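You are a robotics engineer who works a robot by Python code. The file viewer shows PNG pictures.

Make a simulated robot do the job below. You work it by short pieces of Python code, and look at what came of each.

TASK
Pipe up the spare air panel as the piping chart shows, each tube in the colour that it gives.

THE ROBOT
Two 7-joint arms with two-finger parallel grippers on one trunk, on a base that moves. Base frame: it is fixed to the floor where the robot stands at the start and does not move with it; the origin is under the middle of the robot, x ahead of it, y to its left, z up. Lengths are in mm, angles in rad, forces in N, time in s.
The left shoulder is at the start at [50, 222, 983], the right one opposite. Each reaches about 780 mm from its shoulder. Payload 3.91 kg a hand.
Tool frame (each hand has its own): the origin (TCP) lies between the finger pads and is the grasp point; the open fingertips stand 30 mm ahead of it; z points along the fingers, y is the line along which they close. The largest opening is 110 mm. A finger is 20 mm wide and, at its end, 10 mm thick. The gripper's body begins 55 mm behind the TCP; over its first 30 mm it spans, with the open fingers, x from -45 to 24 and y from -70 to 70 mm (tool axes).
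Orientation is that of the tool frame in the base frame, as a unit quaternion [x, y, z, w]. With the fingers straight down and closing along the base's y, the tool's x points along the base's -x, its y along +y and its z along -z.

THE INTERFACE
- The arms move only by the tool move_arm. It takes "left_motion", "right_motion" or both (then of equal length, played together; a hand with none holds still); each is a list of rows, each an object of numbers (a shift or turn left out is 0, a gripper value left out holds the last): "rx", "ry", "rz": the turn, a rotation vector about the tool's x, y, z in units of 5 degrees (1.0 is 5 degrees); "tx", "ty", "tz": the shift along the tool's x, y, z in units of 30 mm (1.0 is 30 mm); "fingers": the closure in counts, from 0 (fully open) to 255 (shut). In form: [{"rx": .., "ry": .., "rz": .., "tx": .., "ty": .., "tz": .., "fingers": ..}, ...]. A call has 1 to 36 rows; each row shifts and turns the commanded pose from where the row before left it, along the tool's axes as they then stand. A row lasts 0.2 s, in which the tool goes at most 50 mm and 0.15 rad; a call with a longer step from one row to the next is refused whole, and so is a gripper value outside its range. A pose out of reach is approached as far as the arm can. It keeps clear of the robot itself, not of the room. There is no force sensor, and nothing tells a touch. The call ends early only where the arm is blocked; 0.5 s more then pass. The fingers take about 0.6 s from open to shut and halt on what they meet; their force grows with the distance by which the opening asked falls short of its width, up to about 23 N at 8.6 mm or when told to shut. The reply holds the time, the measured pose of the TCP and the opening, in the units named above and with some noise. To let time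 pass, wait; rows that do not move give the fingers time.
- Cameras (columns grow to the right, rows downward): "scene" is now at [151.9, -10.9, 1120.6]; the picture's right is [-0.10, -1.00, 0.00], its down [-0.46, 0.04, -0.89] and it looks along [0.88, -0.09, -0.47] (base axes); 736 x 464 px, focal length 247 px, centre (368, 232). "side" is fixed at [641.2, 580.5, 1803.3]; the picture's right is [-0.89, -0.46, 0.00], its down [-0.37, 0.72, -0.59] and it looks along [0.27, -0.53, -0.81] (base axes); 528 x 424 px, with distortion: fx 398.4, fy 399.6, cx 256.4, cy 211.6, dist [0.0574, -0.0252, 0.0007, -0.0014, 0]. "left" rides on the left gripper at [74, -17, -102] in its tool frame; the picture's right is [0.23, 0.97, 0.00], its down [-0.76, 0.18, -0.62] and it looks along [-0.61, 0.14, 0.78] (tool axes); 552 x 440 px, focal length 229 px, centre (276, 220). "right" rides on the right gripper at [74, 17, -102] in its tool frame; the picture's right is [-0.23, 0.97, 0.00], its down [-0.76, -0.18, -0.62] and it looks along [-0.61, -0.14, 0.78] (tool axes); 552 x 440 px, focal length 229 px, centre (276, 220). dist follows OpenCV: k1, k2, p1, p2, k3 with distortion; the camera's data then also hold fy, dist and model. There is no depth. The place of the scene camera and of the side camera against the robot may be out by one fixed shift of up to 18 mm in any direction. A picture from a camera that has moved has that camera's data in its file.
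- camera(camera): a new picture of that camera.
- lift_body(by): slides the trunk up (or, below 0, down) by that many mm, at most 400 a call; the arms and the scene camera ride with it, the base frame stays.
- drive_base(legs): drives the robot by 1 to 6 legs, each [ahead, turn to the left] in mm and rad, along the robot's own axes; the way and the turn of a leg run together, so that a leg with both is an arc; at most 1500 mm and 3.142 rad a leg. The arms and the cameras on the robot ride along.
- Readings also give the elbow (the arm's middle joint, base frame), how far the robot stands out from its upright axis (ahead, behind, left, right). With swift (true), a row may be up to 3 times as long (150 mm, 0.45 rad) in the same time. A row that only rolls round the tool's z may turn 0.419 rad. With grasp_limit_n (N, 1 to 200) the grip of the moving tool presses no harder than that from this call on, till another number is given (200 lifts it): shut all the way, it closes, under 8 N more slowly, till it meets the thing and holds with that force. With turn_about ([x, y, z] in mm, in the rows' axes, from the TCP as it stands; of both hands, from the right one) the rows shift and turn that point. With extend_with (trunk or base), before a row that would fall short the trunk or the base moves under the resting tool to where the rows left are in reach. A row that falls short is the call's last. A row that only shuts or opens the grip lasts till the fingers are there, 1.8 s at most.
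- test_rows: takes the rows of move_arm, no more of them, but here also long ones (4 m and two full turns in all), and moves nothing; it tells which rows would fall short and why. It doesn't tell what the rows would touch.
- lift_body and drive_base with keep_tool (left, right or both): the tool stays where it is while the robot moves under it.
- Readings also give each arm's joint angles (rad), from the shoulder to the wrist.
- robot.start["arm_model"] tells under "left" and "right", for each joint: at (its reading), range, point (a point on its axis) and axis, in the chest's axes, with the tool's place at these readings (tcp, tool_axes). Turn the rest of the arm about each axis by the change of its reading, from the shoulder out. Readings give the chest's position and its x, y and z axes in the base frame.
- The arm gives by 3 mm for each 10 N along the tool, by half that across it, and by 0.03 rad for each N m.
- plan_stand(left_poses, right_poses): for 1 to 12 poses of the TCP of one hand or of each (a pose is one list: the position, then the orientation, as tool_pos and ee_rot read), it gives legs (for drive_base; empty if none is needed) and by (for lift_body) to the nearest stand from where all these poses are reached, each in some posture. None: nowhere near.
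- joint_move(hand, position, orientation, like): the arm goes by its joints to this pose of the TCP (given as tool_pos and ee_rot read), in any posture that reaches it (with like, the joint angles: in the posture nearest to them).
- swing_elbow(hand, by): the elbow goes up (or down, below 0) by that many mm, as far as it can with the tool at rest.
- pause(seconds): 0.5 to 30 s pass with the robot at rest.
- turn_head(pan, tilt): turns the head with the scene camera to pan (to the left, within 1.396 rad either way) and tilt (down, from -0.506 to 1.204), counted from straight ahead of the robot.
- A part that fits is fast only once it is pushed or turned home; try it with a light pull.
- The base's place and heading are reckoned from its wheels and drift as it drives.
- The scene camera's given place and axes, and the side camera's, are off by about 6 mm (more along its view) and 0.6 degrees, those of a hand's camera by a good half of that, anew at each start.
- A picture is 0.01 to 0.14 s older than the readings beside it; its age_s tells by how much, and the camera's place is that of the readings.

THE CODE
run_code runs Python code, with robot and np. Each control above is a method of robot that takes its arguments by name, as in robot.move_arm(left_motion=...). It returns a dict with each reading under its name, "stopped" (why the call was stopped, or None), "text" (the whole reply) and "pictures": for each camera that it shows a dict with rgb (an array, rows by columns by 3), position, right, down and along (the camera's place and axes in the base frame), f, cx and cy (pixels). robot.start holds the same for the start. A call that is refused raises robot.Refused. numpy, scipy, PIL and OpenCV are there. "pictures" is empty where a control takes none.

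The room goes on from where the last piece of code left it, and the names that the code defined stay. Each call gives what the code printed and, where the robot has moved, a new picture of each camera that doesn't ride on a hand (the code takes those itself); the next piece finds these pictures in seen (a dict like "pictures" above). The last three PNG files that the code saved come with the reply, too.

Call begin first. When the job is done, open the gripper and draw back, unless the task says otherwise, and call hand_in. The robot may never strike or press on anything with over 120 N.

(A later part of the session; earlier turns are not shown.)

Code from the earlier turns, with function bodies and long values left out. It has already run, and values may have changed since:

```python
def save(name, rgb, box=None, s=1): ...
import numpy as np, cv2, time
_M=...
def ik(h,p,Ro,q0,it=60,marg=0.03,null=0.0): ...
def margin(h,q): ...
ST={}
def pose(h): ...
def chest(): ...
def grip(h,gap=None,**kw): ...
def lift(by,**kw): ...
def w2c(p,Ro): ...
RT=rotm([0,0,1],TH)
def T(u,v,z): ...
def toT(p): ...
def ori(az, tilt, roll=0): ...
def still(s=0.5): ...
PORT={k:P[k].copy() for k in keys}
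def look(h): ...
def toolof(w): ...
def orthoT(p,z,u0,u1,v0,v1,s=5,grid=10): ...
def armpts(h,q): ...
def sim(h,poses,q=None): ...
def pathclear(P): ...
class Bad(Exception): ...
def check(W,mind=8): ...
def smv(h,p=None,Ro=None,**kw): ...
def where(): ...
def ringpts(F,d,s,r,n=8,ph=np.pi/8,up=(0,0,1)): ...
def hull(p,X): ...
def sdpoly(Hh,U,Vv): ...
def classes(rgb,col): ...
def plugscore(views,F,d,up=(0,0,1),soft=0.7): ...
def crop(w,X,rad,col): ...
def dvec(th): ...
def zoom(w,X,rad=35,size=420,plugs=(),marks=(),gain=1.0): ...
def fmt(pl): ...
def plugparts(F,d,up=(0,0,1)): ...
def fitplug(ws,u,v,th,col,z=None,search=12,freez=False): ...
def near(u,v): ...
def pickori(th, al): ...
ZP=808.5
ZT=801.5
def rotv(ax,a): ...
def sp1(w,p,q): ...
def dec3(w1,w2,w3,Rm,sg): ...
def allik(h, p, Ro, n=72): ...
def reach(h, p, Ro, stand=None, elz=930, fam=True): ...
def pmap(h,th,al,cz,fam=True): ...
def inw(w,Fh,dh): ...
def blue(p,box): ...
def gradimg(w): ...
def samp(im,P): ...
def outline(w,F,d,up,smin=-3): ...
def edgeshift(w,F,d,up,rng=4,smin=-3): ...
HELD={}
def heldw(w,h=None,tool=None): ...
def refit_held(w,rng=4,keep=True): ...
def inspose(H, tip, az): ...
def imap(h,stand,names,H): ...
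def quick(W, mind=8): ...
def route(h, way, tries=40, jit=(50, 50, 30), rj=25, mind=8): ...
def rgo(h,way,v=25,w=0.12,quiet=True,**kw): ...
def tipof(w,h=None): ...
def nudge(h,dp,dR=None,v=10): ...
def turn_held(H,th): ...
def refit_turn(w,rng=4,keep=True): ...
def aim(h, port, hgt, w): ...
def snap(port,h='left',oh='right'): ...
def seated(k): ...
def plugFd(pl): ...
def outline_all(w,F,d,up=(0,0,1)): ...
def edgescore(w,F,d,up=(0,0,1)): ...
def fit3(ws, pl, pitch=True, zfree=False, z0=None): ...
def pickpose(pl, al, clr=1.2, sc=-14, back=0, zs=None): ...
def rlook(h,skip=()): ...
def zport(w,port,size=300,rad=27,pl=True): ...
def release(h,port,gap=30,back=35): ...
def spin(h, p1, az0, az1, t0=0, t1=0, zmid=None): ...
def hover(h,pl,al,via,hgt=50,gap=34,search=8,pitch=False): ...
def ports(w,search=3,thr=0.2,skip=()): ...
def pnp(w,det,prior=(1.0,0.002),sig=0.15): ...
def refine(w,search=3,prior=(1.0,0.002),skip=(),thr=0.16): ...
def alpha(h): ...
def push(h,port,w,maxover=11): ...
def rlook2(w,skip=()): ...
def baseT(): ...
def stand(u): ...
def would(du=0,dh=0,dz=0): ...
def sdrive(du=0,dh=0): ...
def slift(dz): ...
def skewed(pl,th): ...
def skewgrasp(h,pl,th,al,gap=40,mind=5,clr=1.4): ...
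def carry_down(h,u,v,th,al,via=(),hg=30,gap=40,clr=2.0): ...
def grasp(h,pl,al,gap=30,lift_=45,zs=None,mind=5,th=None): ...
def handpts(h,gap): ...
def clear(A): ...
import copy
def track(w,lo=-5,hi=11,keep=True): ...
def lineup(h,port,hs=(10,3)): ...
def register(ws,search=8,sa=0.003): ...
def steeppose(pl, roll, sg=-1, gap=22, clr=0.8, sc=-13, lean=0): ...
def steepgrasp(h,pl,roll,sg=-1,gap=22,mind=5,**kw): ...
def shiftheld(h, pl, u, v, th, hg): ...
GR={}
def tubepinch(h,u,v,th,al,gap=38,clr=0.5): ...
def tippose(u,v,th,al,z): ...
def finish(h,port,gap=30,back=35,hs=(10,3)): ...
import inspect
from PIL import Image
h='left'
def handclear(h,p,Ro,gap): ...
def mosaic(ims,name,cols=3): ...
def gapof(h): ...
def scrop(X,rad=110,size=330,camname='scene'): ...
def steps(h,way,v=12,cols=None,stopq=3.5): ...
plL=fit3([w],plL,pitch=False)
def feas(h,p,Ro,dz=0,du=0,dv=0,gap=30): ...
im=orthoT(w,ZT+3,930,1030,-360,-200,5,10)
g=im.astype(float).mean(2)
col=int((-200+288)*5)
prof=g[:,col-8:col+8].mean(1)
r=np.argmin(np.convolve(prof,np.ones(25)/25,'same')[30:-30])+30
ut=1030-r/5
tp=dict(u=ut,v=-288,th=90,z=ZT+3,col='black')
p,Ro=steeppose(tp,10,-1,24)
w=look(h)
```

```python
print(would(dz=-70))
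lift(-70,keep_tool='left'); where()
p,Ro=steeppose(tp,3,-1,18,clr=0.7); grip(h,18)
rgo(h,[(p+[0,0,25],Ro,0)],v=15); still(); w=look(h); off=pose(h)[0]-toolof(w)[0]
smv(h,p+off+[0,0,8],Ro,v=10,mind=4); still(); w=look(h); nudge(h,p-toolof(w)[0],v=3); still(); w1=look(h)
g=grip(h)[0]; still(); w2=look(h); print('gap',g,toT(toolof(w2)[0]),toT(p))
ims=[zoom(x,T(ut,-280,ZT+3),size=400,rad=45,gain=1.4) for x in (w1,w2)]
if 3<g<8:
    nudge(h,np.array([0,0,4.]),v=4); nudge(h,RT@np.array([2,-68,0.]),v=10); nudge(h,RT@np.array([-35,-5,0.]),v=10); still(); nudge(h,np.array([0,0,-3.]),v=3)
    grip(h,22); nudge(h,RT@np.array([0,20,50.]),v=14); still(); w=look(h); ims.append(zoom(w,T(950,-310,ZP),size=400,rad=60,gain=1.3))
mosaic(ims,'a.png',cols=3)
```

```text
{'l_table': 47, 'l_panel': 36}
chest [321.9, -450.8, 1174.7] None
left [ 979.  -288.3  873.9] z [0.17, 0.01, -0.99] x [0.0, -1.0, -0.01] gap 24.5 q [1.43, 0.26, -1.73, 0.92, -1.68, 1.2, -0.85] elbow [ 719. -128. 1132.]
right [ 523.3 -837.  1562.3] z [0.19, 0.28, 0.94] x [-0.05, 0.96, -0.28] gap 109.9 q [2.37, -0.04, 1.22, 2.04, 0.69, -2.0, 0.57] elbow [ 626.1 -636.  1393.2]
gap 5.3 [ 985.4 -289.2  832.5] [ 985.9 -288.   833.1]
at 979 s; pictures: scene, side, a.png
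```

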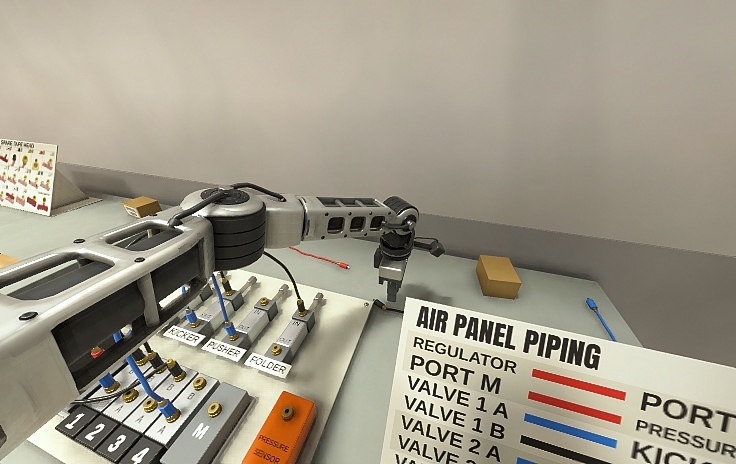

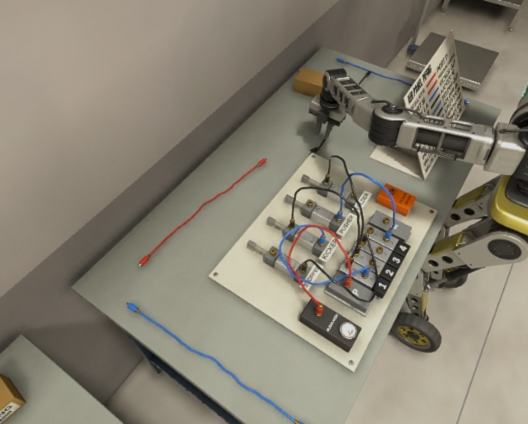

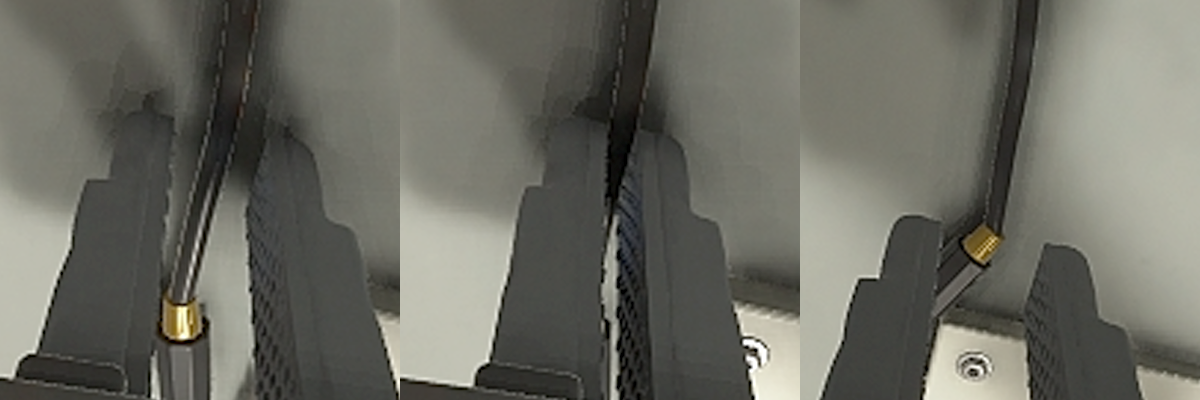

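```python
grip(h,50)
rgo(h,[(T(950,-300,900),ori(65,5),0)],v=15); still(); w=look(h)
save('b.png',orthoT(w,ZP,900,1030,-380,-230,5,10))
```

```text
at 981 s; pictures: scene, side, b.png
```

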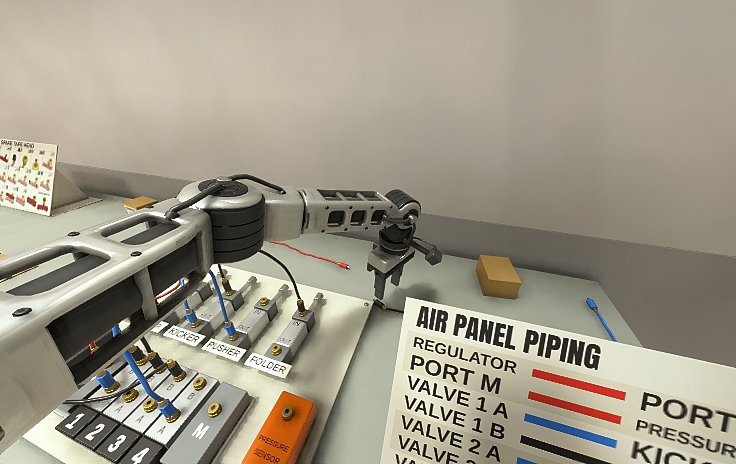

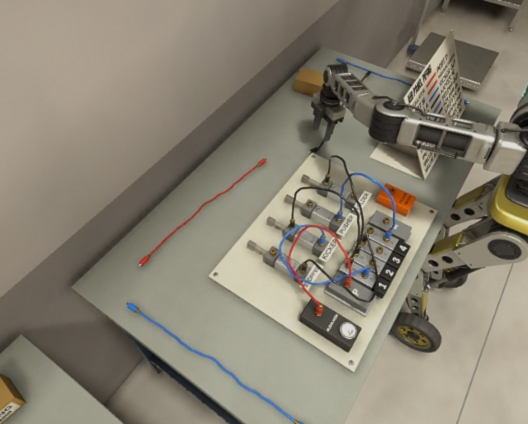

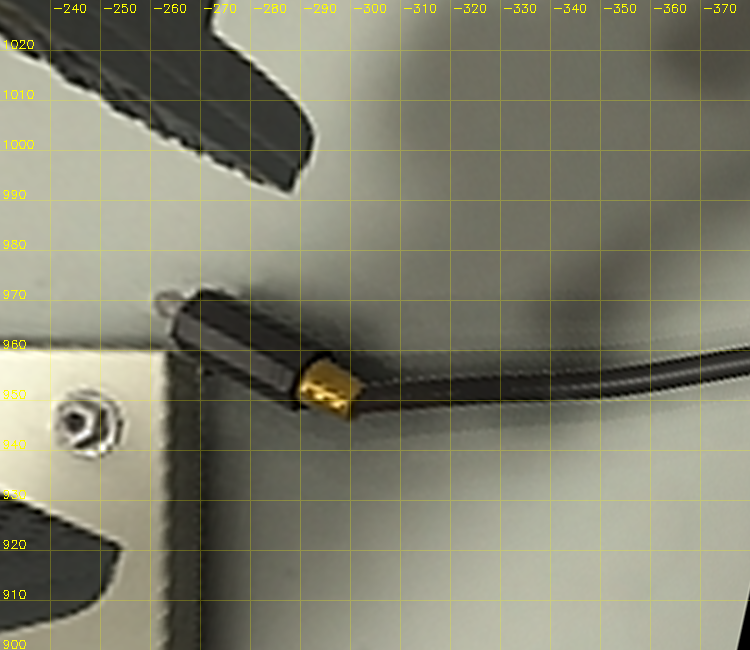

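```python
pl=fitplug([w],961,-281,62,'black',search=5); pl=fit3([w],pl,pitch=False); print(fmt(pl))
im0=zoom(w,plugFd(pl)[0]-13*plugFd(pl)[1],plugs=[plugFd(pl)],size=300,gain=1.4,rad=35)
p,Ro=steeppose(pl,2,-1,19,sc=-21); grip(h,30)
rgo(h,[(p+[0,0,35],Ro,0)],v=15); still()
pl,im1=steepgrasp(h,pl,2,sg=-1,gap=19,sc=-21); GR[h]=pose(h); print(fmt(pl))
ims=[im0,im1]
if 11<ST['left_finger_gap']<17:
    nudge(h,RT@np.array([2,-4,25.]),v=8); still(); w=look(h); ims.append(zoom(w,toolof(w)[0]+toolof(w)[1]@[0,0,24],size=300,rad=40,gain=1.4)); print(ST['left_finger_gap'])
mosaic(ims,'a.png',cols=3)
```

```text
{'u': 960.0, 'v': -281.4, 'th': 62.4, 'pit': 0.0, 'z': 808.5, 'col': 'black', 'score': 5.8}
gap 13.7 tcp z 833.4 want 832.9
{'u': 958.8, 'v': -279.1, 'th': 63.6, 'pit': 0.0, 'z': 808.5, 'col': 'black', 'score': 5.3}
13.7
at 990 s; pictures: scene, side, a.png
```

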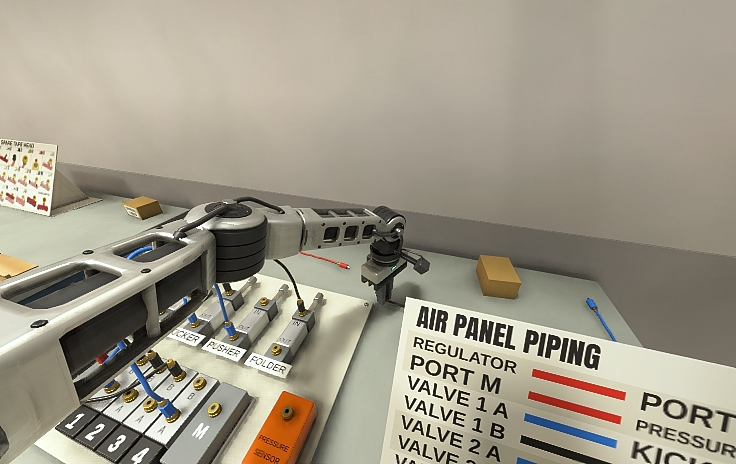

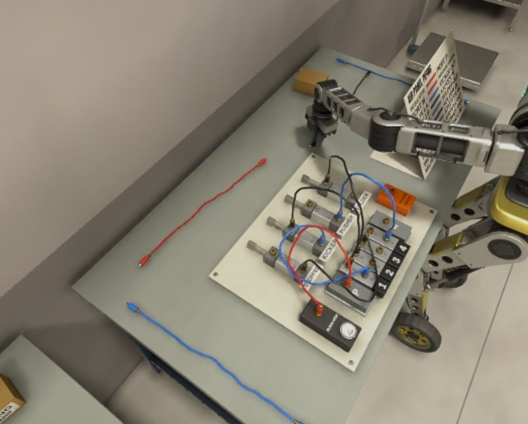

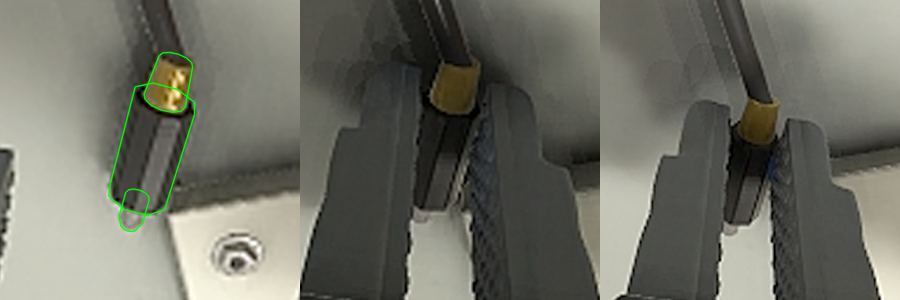

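```python
way=[shiftheld(h,pl,940,-275,100,30)+(0,),shiftheld(h,pl,880,-240,145,32)+(0,),shiftheld(h,pl,768,-226,183,30)+(0,)]
rgo(h,way,v=14); still(); w=look(h); print(ST['left_finger_gap'])
register([w],search=10,sa=0.02) if len(ports(w))>=2 else None
Image.fromarray(w['rgb']).resize((1104,880)).save('a.png')
where()
```

```text
13.7
left [ 776.  -223.   862.6] z [-0.01, 0.04, -1.0] x [1.0, 0.06, -0.01] gap 13.7 q [1.44, 0.8, -1.81, 1.91, -1.78, 1.33, 1.21] elbow [ 647.6   13.7 1138.2]
right [ 523.3 -837.1 1562.1] z [0.19, 0.28, 0.94] x [-0.05, 0.96, -0.28] gap 109.9 q [2.38, -0.04, 1.21, 2.03, 0.68, -2.0, 0.56] elbow [ 626.3 -639.5 1392.4]
at 995 s; pictures: scene, side, a.png
```

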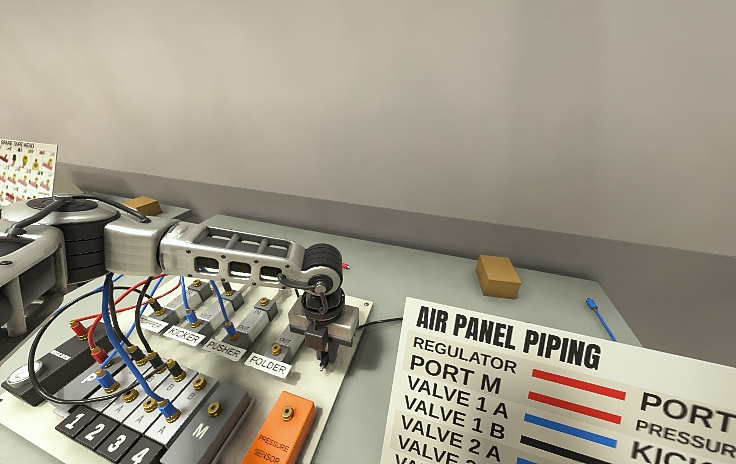

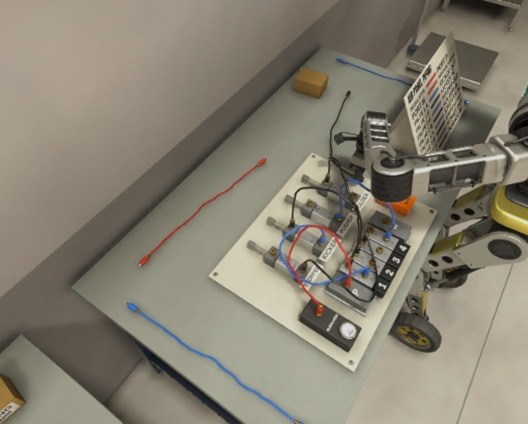

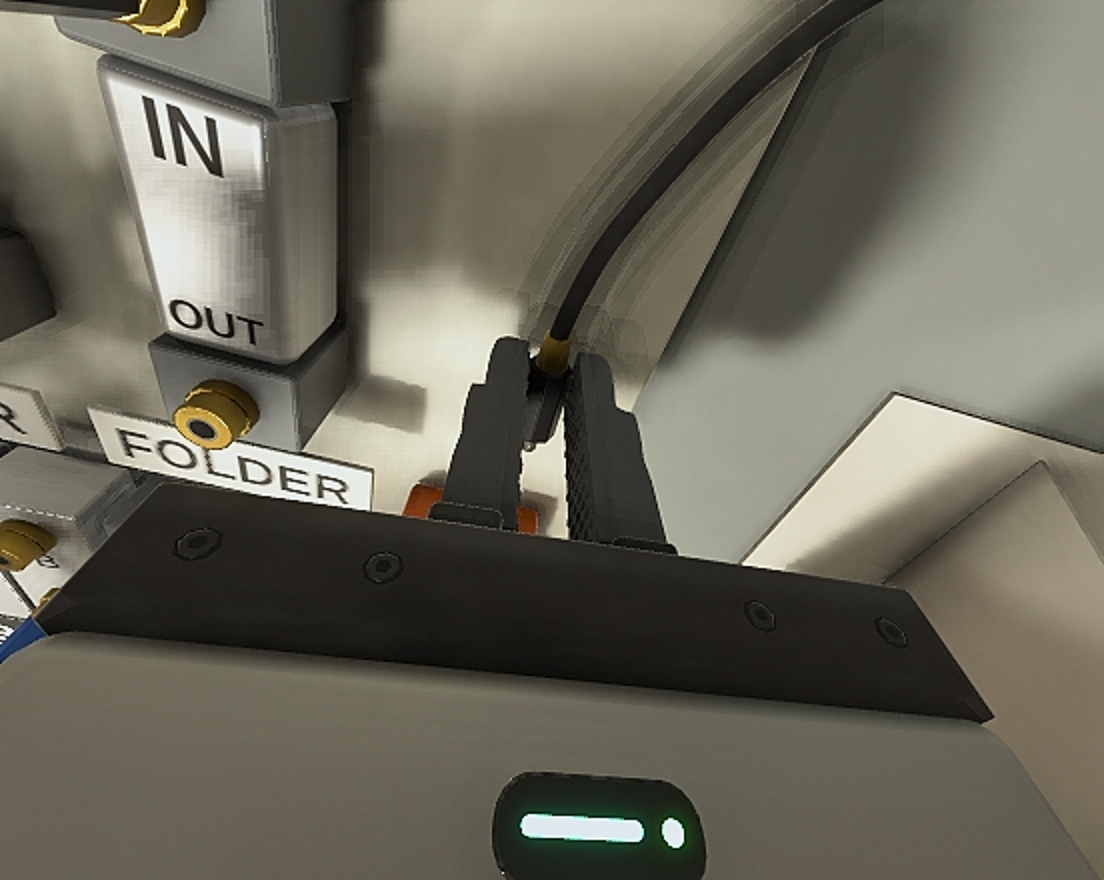

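```python
tz=toolof(w)[0][2]; nudge(h,np.array([0,0,846.6-tz]),v=5); still(); w0=look(h); print(toolof(w0)[0][2])
grip(h,26); still(0.5); nudge(h,np.array([0,0,30.]),v=12); grip(h,44); still(); w1=look(h)
rgo(h,[(T(790,-226,905),ori(180,22),0)],v=12); still(); w2=look(h)
q=fitplug([w1],768,-226,183,'black',z=820.5,search=12); print(fmt(q))
q2=fit3([w1,w2],q,pitch=False,zfree=True,z0=820.5); print(fmt(q2))
mosaic([zoom(x,plugFd(q2)[0]-13*plugFd(q2)[1],plugs=[plugFd(q2)],size=400,gain=1.3,rad=45) for x in (w0,w1,w2)],'a.png',cols=3)
```

```text
846.4733011473305
{'u': 765.6, 'v': -201.3, 'th': 129.3, 'z': 820.5, 'score': 366.0, 'col': 'black'}
{'u': 766.0, 'v': -204.0, 'th': 130.9, 'pit': 0.0, 'z': 818.6, 'col': 'black', 'score': 6.3}
at 1001 s; pictures: scene, side, a.png
```

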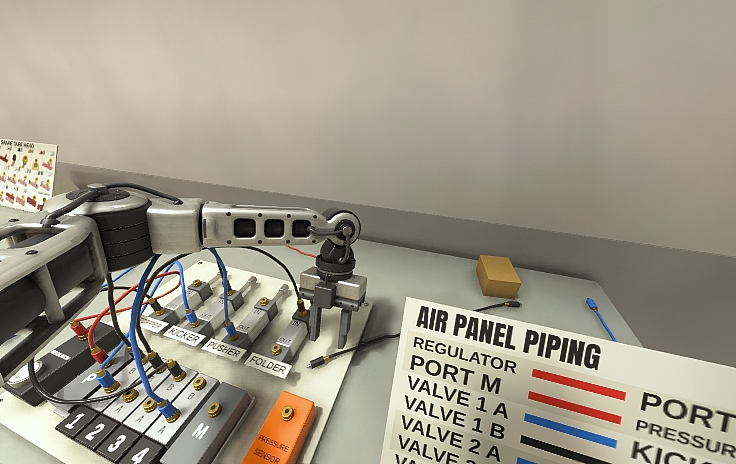

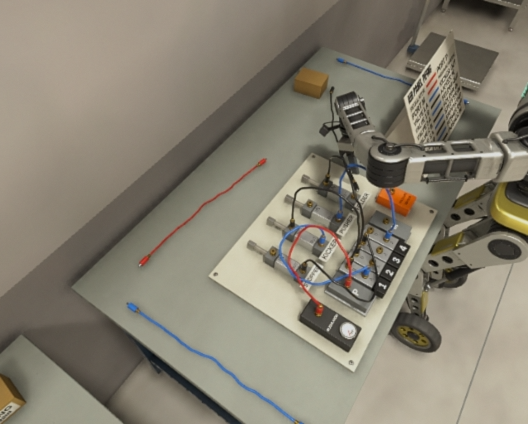

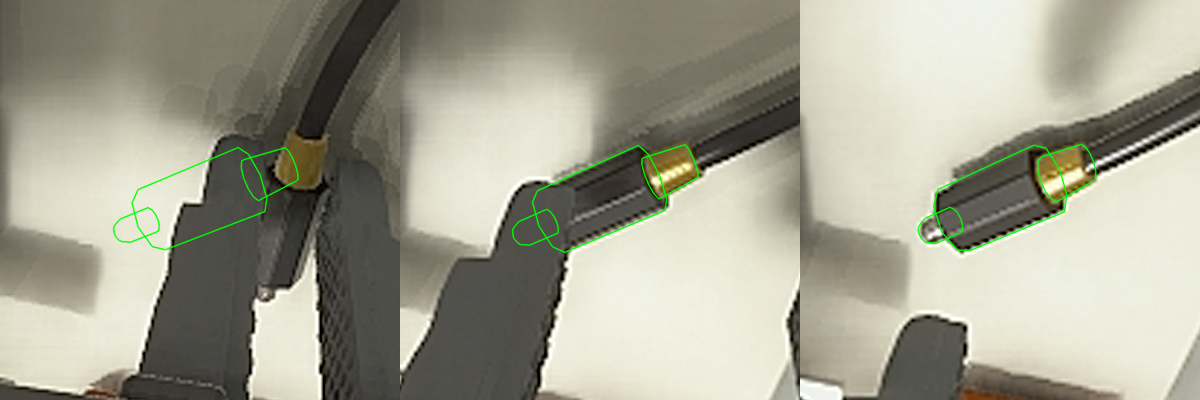

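```python
pl=dict(q2); pl['z']=818.6; ZS=811.6
for al in (36,42,48):
    for sk in (0,10,20):
        p,Ro=pickpose(skewed(pl,pl['th']+sk),al,zs=ZS)
        print(al,sk,[feas(h,p,Ro,dz) for dz in (60,0,-80)],handclear(h,p,Ro,28)[0])
```

```text
36 0 ['no D552', 'no D523', 'no D495'] 8.0
36 10 ['no D563', 'no D536', 'm0.02 D508 panel 21 j7 -3.0'] 21.4
36 20 ['m0.05 D572 chart 20 j7 2.8', 'm0.04 D545 panel 21 j7 -3.0', 'm0.07 D518 panel 21 j7 -2.9'] 21.4
42 0 ['no D532', 'no D505', 'm0.02 D479 chart 4 j7 -3.0'] 5.0
42 10 ['no D544', 'm0.05 D517 chart 24 j7 -2.9', 'm0.09 D491 chart 24 j7 -2.9'] 24.6
42 20 ['m0.02 D552 plugs 19 j7 -3.0', 'm0.11 D526 plugs 19 j7 -2.9', 'm0.13 D501 plugs 19 j7 -2.8'] 19.7
48 0 ['no D513', 'm0.02 D487 chart 5 j7 -3.0', 'm0.06 D462 chart 5 j7 -2.9'] 6.0
48 10 ['m0.02 D524 chart 24 j7 -3.0', 'm0.10 D498 chart 24 j7 -2.9', 'm0.13 D473 chart 24 j7 -2.9'] 24.6
48 20 ['m0.10 D532 plugs 16 j7 -2.9', 'm0.17 D506 plugs 16 j7 -2.8', 'm0.20 D482 plugs 16 j7 -2.8'] 16.3
at 1001 s; pictures: none, as the robot has not moved
```

```python
al=45; th=pl['th']+10
p,Ro=pickpose(skewed(pl,th),al,zs=ZS)
way=[(T(820,-235,925),ori(120,10),0),(T(820,-235,930),ori(50,0),0),(T(800,-230,915),ori(-10,-25),0),(p+[0,0,45],Ro,0),(p+[0,0,8],Ro,0)]
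for n in range(1,6):
    try: route(h,way[:n],tries=1); print(n,'ok')
    except Bad as e: print(n,e)
```

```text
1 ok
2 no route: too close {'l_chart': 6}
3 no route: too close {'l_chart': 6}
4 no route: too close {'l_chart': 6}
5 no route: too close {'l_chart': 6}
at 1001 s; pictures: scene, side
```

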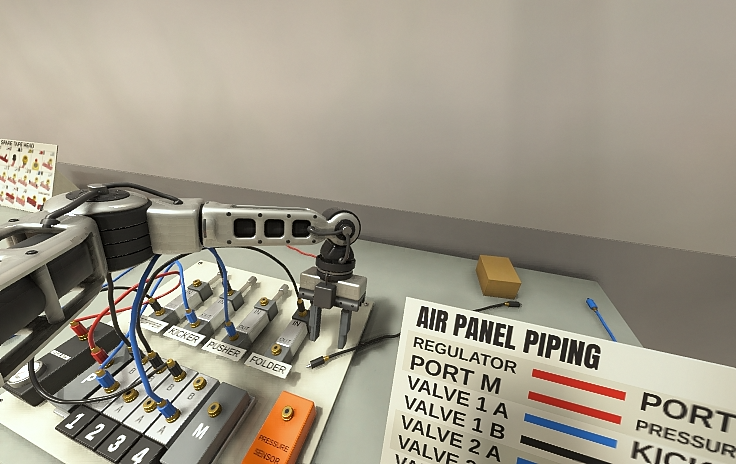

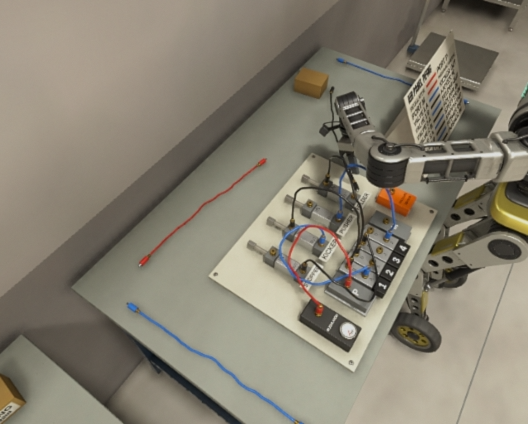

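```python
way=[(T(880,-240,935),ori(130,8),0),(T(885,-238,940),ori(55,0),1),(T(850,-232,930),ori(-5,-15),1),(p+[0,0,45],Ro,0)]
route(h,way+[(p+[0,0,8],Ro,0)],jit=(10,10,10),rj=6)
grip(h,34); rgo(h,way,v=18,w=0.14,jit=(10,10,10),rj=6); still(); w=look(h); where()
q=fitplug([w],pl['u'],pl['v'],pl['th'],'black',z=818.6,search=5); q=fit3([w],q,pitch=False,z0=818.6); print(fmt(q))
q2=fit3([w,w1,w2],q,pitch=False,zfree=True,z0=818.6); print(fmt(q2))
mosaic([zoom(w,plugFd(x)[0]-13*plugFd(x)[1],plugs=[plugFd(x)],size=400,gain=1.3,rad=45) for x in (q,q2)],'a.png',cols=2)
```

```text
left [ 778.  -213.2  888.6] z [-0.55, 0.45, -0.7] x [-0.54, 0.45, 0.71] gap 34.1 q [1.48, 0.36, -1.96, 1.28, -1.34, 1.91, -2.9] elbow [ 709.8 -100.8 1141.2]
right [ 523.3 -837.  1562.1] z [0.19, 0.28, 0.94] x [-0.05, 0.96, -0.28] gap 109.9 q [2.38, -0.04, 1.22, 2.03, 0.68, -2.0, 0.56] elbow [ 626.1 -637.1 1391.9]
{'u': 767.6, 'v': -204.1, 'th': 132.4, 'pit': 0.0, 'z': 818.6, 'col': 'black', 'score': 7.2}
{'u': 767.4, 'v': -204.2, 'th': 131.5, 'pit': 0.0, 'z': 820.4, 'col': 'black', 'score': 6.3}
at 1009 s; pictures: scene, side, a.png
```

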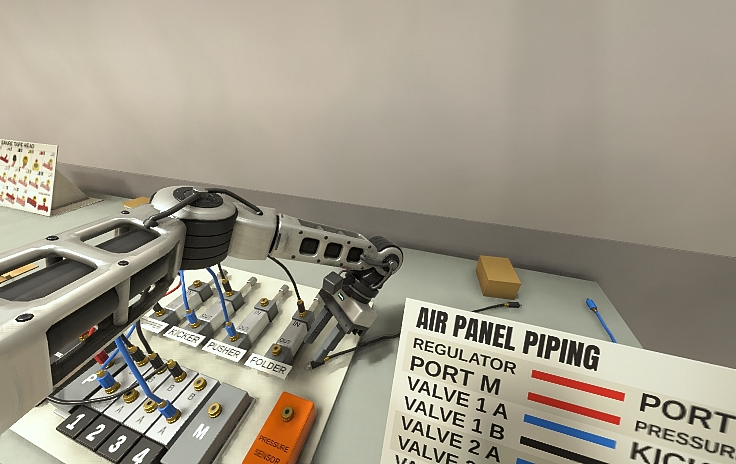

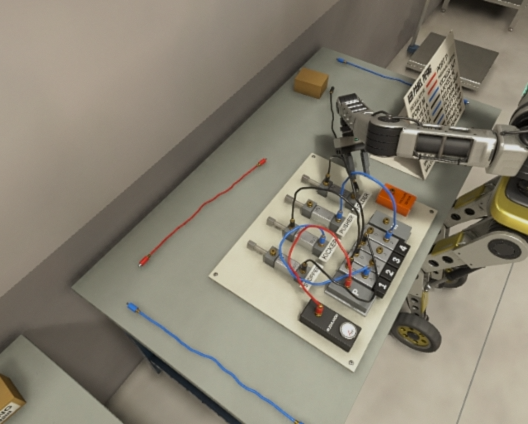

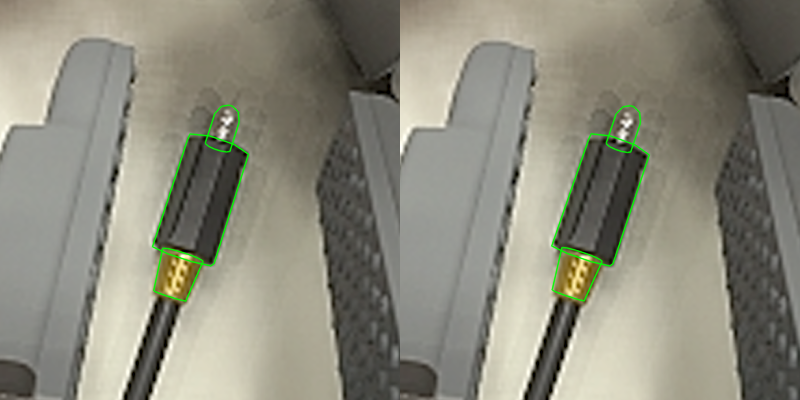

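```python
pl=dict(q2); pl['z']=820.5; ZS=813.5
t=fit3([w],pl,pitch=False); print(fmt(t))
if abs(t['z']-820.5)>0.5:
    _fit3=fit3
    def fit3(ws,pl,pitch=True,zfree=False,z0=None):
        return _fit3(ws,pl,pitch=pitch,zfree=zfree,z0=(pl['z'] if (z0 is None and pl['z']>815) else z0))
    t=fit3([w],pl,pitch=False); print(fmt(t))
assert abs(t['z']-820.5)<0.5
ims=grasp(h,t,45,gap=28,zs=ZS,th=t['th']+9,lift_=30)
mosaic(ims,'a.png',cols=3)
```

```text
{'u': 766.5, 'v': -202.0, 'th': 133.0, 'pit': 0.0, 'z': 808.5, 'col': 'black', 'score': 7.0}
{'u': 767.7, 'v': -204.4, 'th': 132.6, 'pit': 0.0, 'z': 820.5, 'col': 'black', 'score': 7.1}
gap 13.6 tcp z 843.3 want 843.0 F [ 3.4 -0.2 35.6] shift [-0.2 -0.2] q 3.7
turn turn -5.0 dy 0.3 q 4.0 alpha 40.0
at 1016 s; pictures: scene, side, a.png
```

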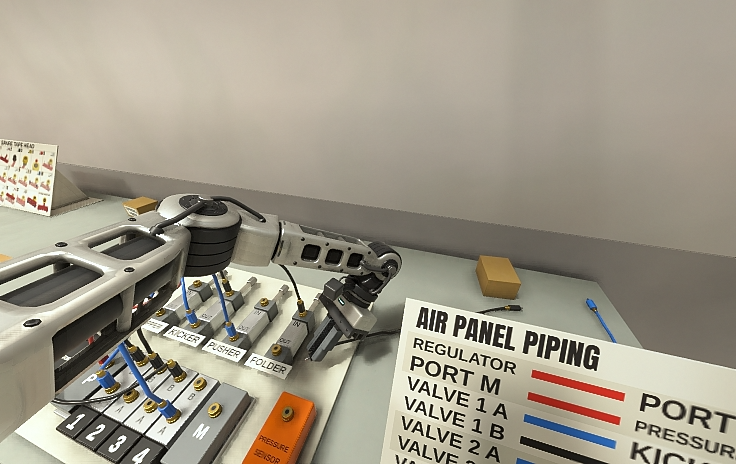

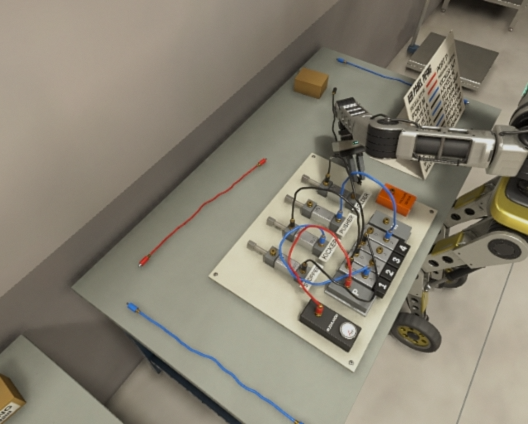

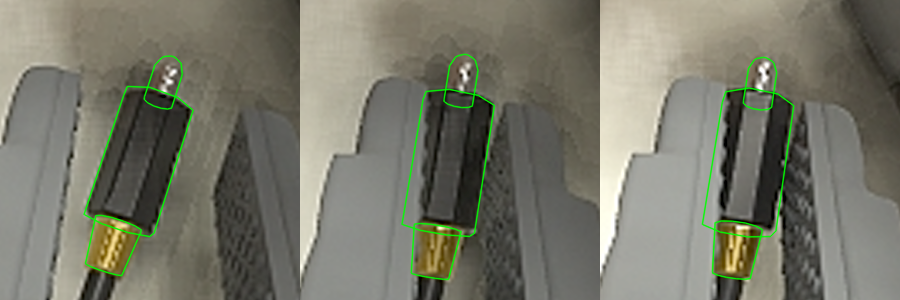

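```python
H=HELD[h]; H['F']=H['H0']['F'].copy(); H['d']=H['H0']['d'].copy(); print(alpha(h))
def steps(h,way,v=12,mind=4,maxturn=12):
    A=[];B=[]; g0=ST[h+'_finger_gap']; good=True
    for p,Ro in way:
        try: rgo(h,[(p,Ro,0)],v=v,mind=mind)
        except Bad as e: print('refused',e); good=False; break
        still(0.5); w=look(h); t=track(w,keep=False); g=ST[h+'_finger_gap']
        print(toT(pose(h)[0]).round(0),t,'gap',g)
        A.append(zoom(w,heldw(w)[0]-16*heldw(w)[1],size=260,rad=35,gain=1.4,plugs=[heldw(w)])); B.append(scrop(pose(h)[0],rad=110,size=260))
        if abs(g-g0)>0.7 or abs(float(t.split()[1]))>maxturn: print('stop'); good=False; break
    if A: mosaic(A+B,'a.png',cols=len(A))
    return good
steps(h,[(T(772,-207,895),ori(-28,-25)),(T(765,-200,915),ori(-12,-5)),(T(755,-190,935),ori(10,12))])
```

```text
45.00443702737293
[ 771. -205.  894.] turn -1.2 dy 0.3 q 8.2 alpha 45.0 gap 13.6
[ 765. -201.  916.] turn -1.2 dy 0.3 q 7.3 alpha 45.0 gap 13.6
[ 756. -189.  935.] turn -1.2 dy 0.3 q 5.7 alpha 45.0 gap 13.6
at 1021 s; pictures: scene, side, a.png
```

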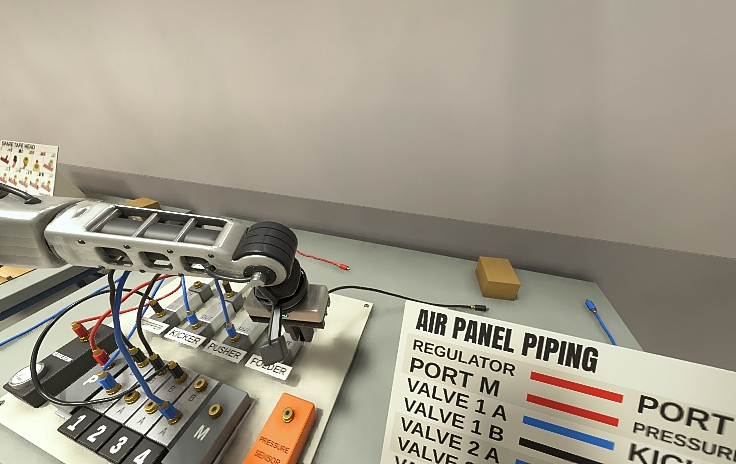

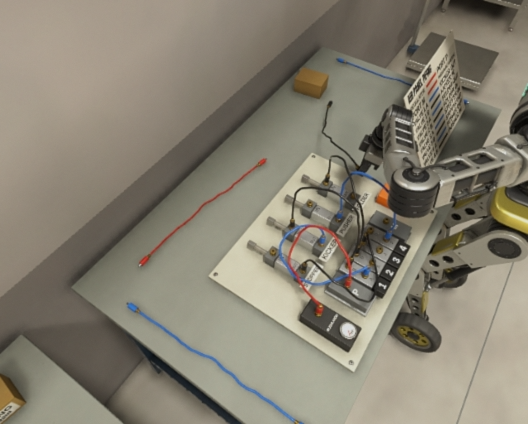

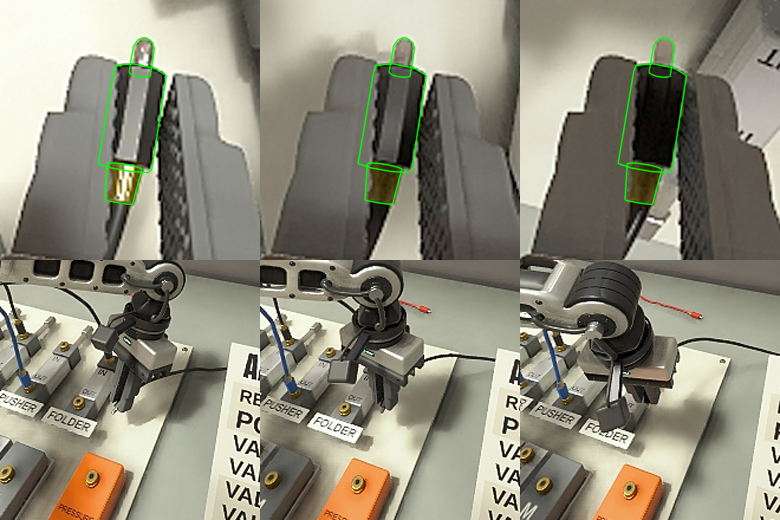

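```python
H=HELD[h]; G=copy.deepcopy(H['H0']); turn_held(G,np.radians(-0.8)); H['F']=G['F']+[0,0.3,0]; H['d']=G['d']; print(alpha(h))
lift(70,keep_tool='left'); sdrive(-50); where()
az=58
p,Ro=inspose(H,PORT['4B']+[0,0,30],az)
steps(h,[(T(690,-150,945),ori(32,24)),(T(662,-110,940),ori(50,36)),(p,Ro)])
w=look(h); register([w],search=15,sa=0.02); w=rlook(h); print(track(w,keep=False)); print(w['det'].keys())
Image.fromarray(w['rgb']).resize((1104,880)).save('b.png')
```

```text
44.204437027372926
chest [322.2, -449.5, 1238.5] None
base [273.8, -441.9, -0.133] None stands [413.0, 293.0, 526.0, 539.0]
stand [330.088, -399.624, 0.002] {'l_chart': 79}
left [ 705.4 -188.8  933.8] z [0.2, 0.04, -0.98] x [-0.96, -0.18, -0.21] gap 13.6 q [1.51, 0.99, -1.95, 2.15, -2.07, 1.21, -1.66] elbow [ 559.7   53.4 1218.8]
right [ 474.4 -835.6 1631.3] z [0.19, 0.28, 0.94] x [-0.05, 0.96, -0.28] gap 109.9 q [2.38, -0.04, 1.21, 2.03, 0.68, -2.0, 0.56] elbow [ 575.9 -638.1 1458.5]
[ 691. -149.  944.] turn -0.5 dy 0.3 q 7.4 alpha 44.2 gap 13.6
[ 662. -111.  941.] turn -1.2 dy 0.3 q 6.3 alpha 44.2 gap 13.6
[643. -65. 933.] turn -0.5 dy 0.3 q 6.2 alpha 44.2 gap 13.6
panel [608.6  22.2 865.3] ang -0.1448 n [3] res 0.18
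turn -0.5 dy 0.3 q 6.2 alpha 44.2
dict_keys(['M', '4B', 'FOLD_OUT'])
at 1032 s; pictures: scene, side, a.png, b.png
```

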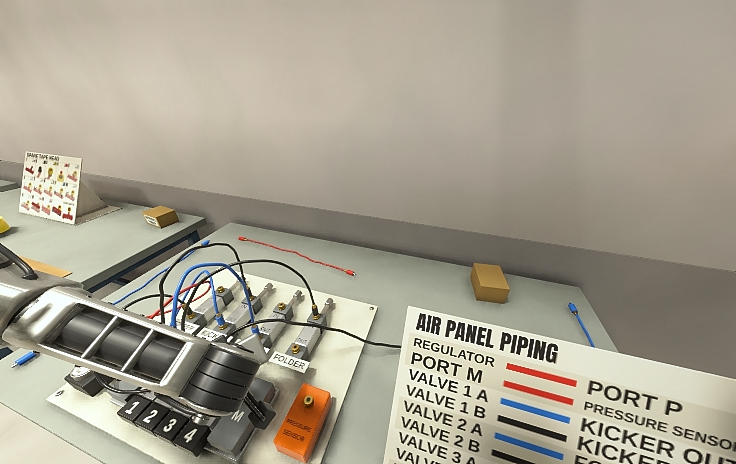

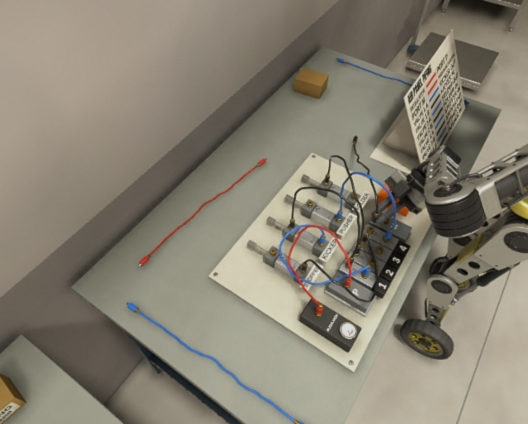

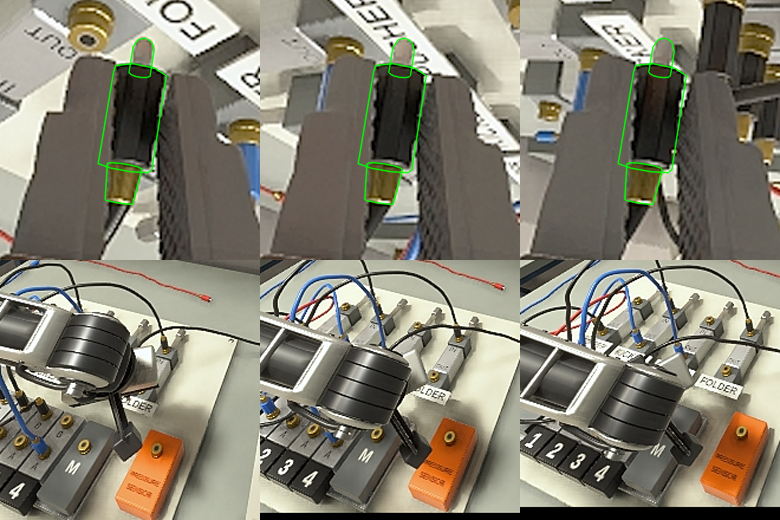

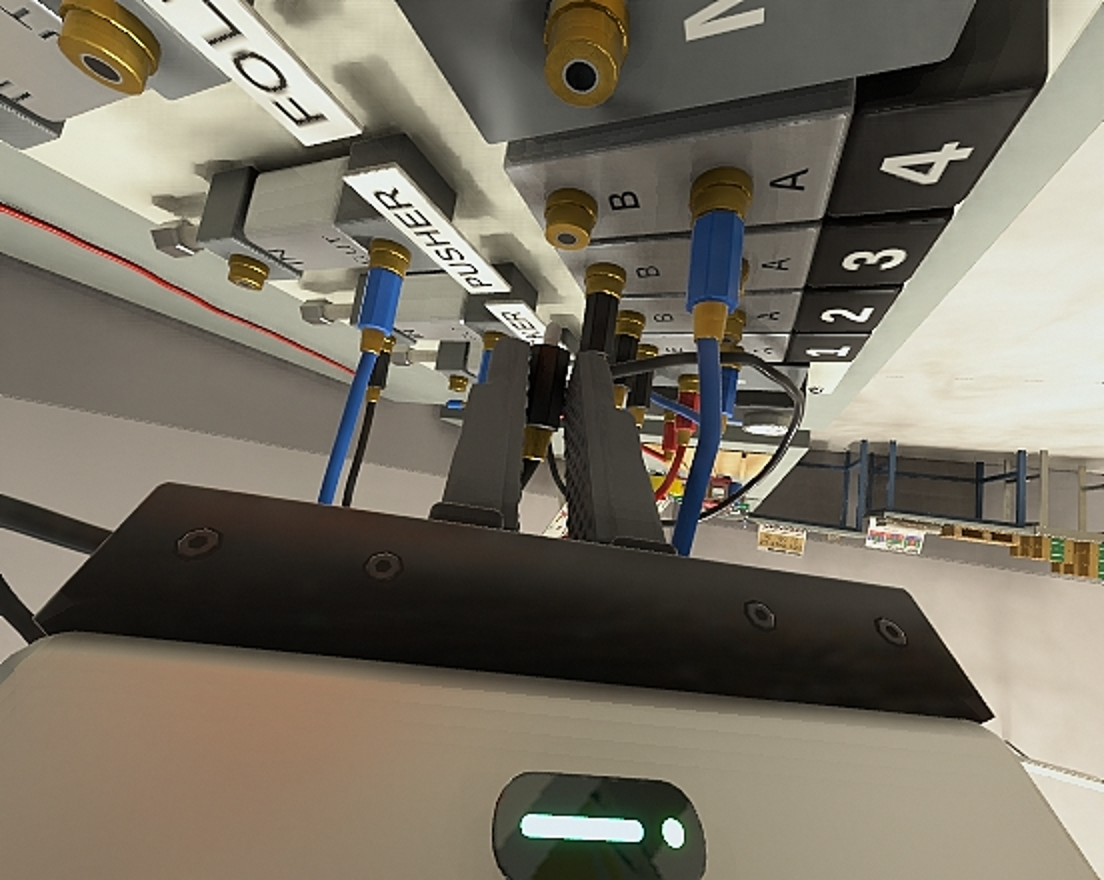

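```python
ok=finish('left','4B',gap=26)
```

```text
hover [-0.1  0.  10.3] seen turn -0.5 dy 0.3 q 6.8 alpha 44.2 ports 3 True pnp [-0.4  0.8  1. ]
hover [0.2 0.5 2.9] seen turn -0.5 dy 0.3 q 6.6 alpha 44.2 ports 3 True pnp [-0.9  1.   0.7]
-6 [ 0.1  0.5 -3.8] 1 | -11 [-0.3  0.  -7.8] 1 | -15 [-0.3  0.1 -9.4] 1 | press [-0.3  0.3 -9.5] 1 | pull [-0.3  0.1 -9. ] 1 | gap 13.6
OK
at 1048 s; pictures: scene, side, a.png
```

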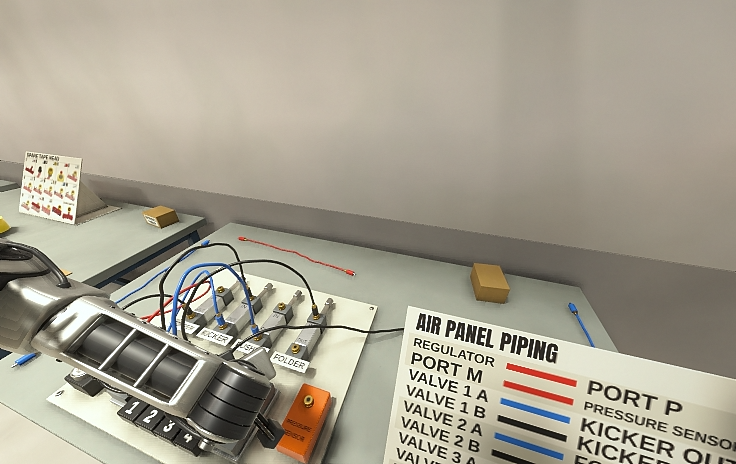

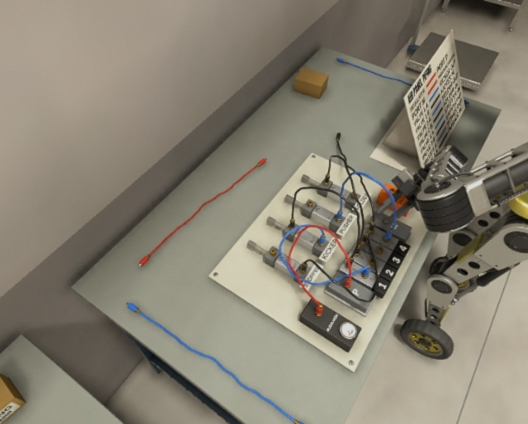

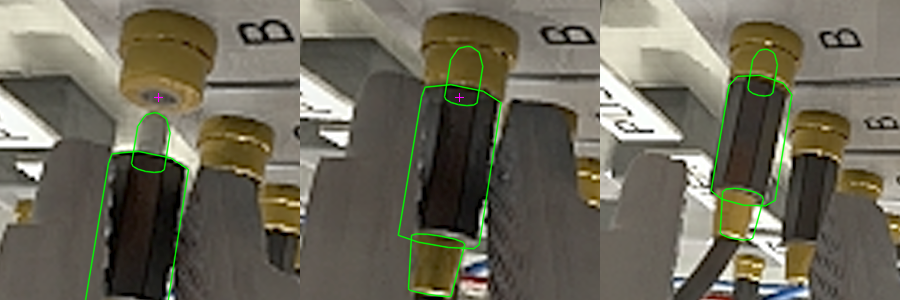

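```python
p,Ro=pose(h)
rgo(h,[(p+RT@np.array([0,-35,45.]),ori(58,34),0),(T(680,-190,1060),ori(60,15),1),(T(760,-240,1110),ori(70,5),0)],v=18,jit=(15,15,10),rj=8)
stand(378); grip(h,60)
rgo(h,[(T(905,-330,1010),ori(115,-15),0)],v=22); still()
w=look(h)
Image.fromarray(w['rgb']).resize((1104,880)).save('a.png')
save('b.png',orthoT(w,ZP,840,1020,-470,-290,4,10))
```

```text
base [320.4, -446.5, -0.134] None stands [495.0, 293.0, 464.0, 539.0]
stand [376.132, -398.454, 0.006]
at 1057 s; pictures: scene, side, a.png, b.png
```

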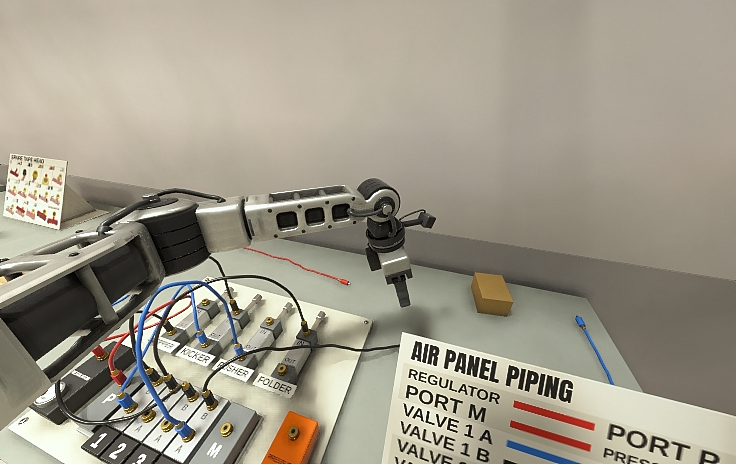

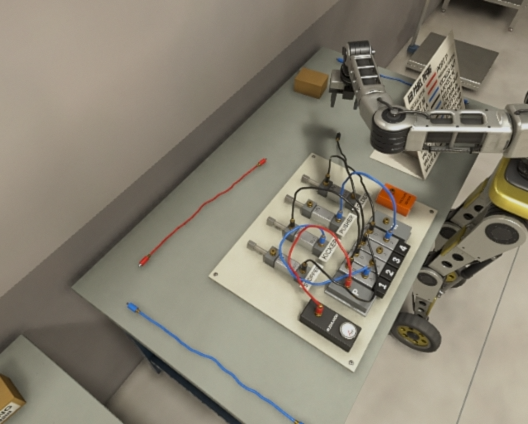

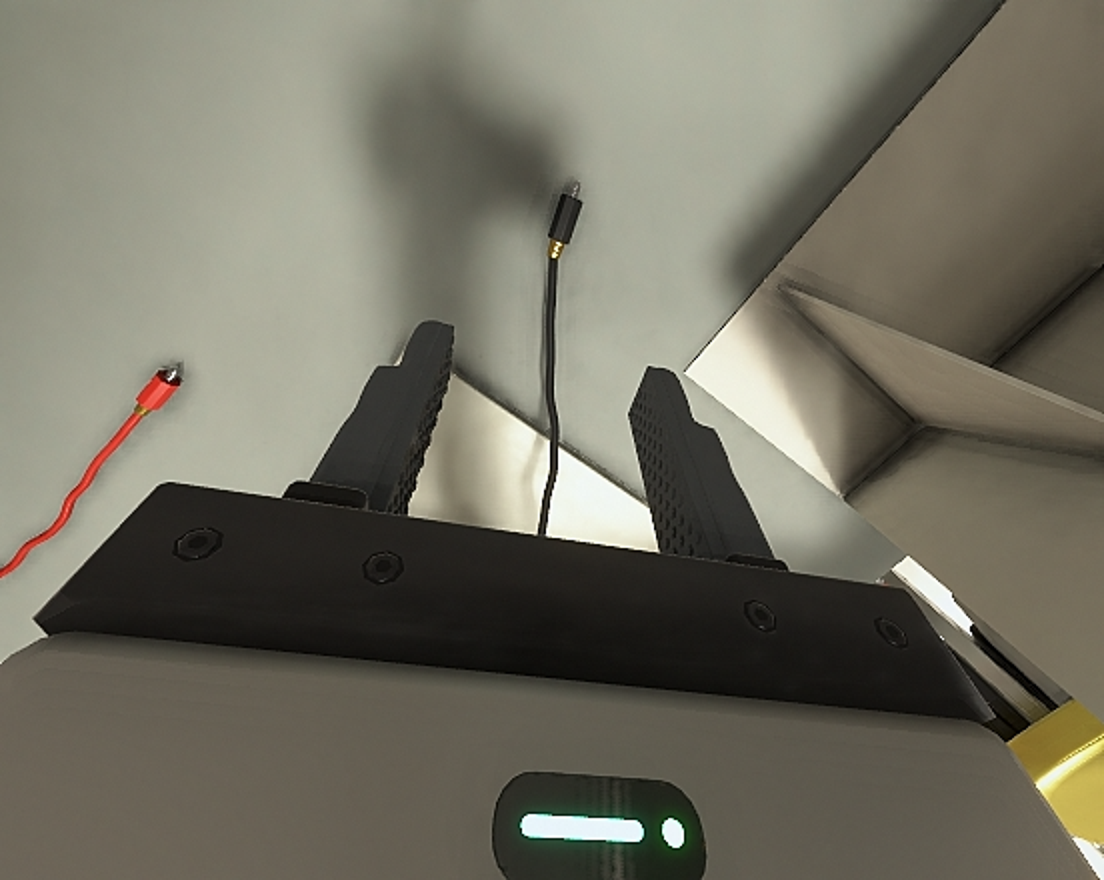

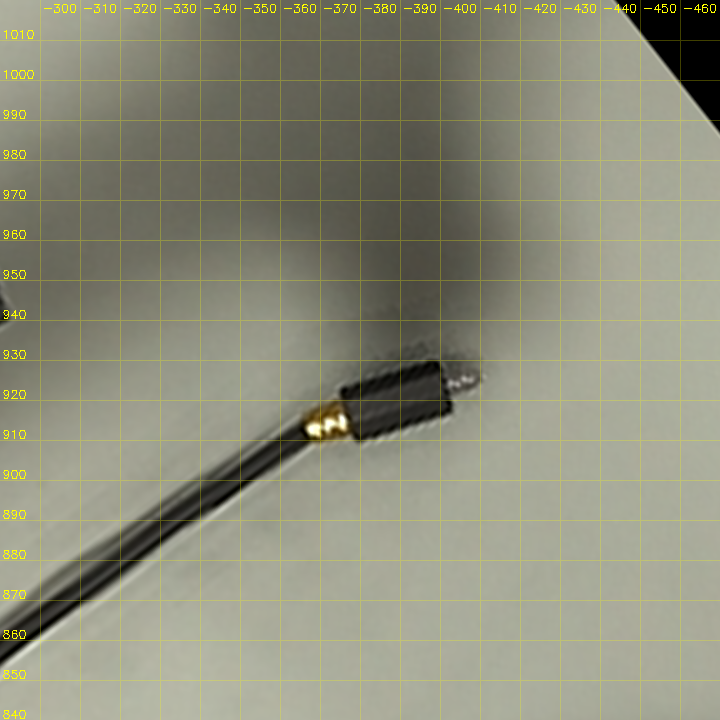

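```python
pl=fitplug([w],919.5,-389,-74,'black',search=5); pl=fit3([w],pl,pitch=False); print(fmt(pl))
p,Ro=pickpose(pl,35); print(handclear(h,p,Ro,30),feas(h,p,Ro))
pl,im0=hover(h,pl,35,[],search=5)
ims=grasp(h,pl,35,gap=28,lift_=25)
mosaic([im0]+ims,'b.png',cols=4)
t0=toT(pose(h)[0]); print(t0)
H=HELD[h]; H['F']=H['H0']['F'].copy(); H['d']=H['H0']['d'].copy()
steps(h,[(T(t0[0]-2,t0[1]+2,z),ori(a,t)) for z,a,t in ((860,110,-38),(868,114,-22),(876,118,-8),(885,122,6))])
```

```text
{'u': 919.7, 'v': -388.7, 'th': -72.8, 'pit': 0.0, 'z': 808.5, 'col': 'black', 'score': 7.7}
(np.float64(14.6), [-45.0, -72.0, -55.0, 0.0], [962.0, -283.0, 823.0]) m0.82 D535 panel 14 j7 -1.5
{'u': 921.1, 'v': -387.1, 'th': -71.9, 'pit': 0.0, 'z': 808.5, 'col': 'black', 'score': 5.9}
gap 13.7 tcp z 826.9 want 828.1 F [ 1.9  0.4 34.5] shift [-1.4  0.4] q 6.1
turn turn -0.5 dy 0.0 q 6.8 alpha 34.8
[ 916.9 -369.9  852.1]
[ 915. -367.  860.] turn -0.5 dy 0.0 q 5.3 alpha 35.3 gap 13.7
[ 913. -369.  870.] turn -0.5 dy 0.0 q 5.3 alpha 35.3 gap 13.7
[ 915. -368.  876.] turn -0.5 dy 0.0 q 6.5 alpha 35.3 gap 13.7
[ 915. -367.  884.] turn -4.2 dy -0.3 q 4.2 alpha 35.3 gap 13.7
at 1074 s; pictures: scene, side, b.png, a.png
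```

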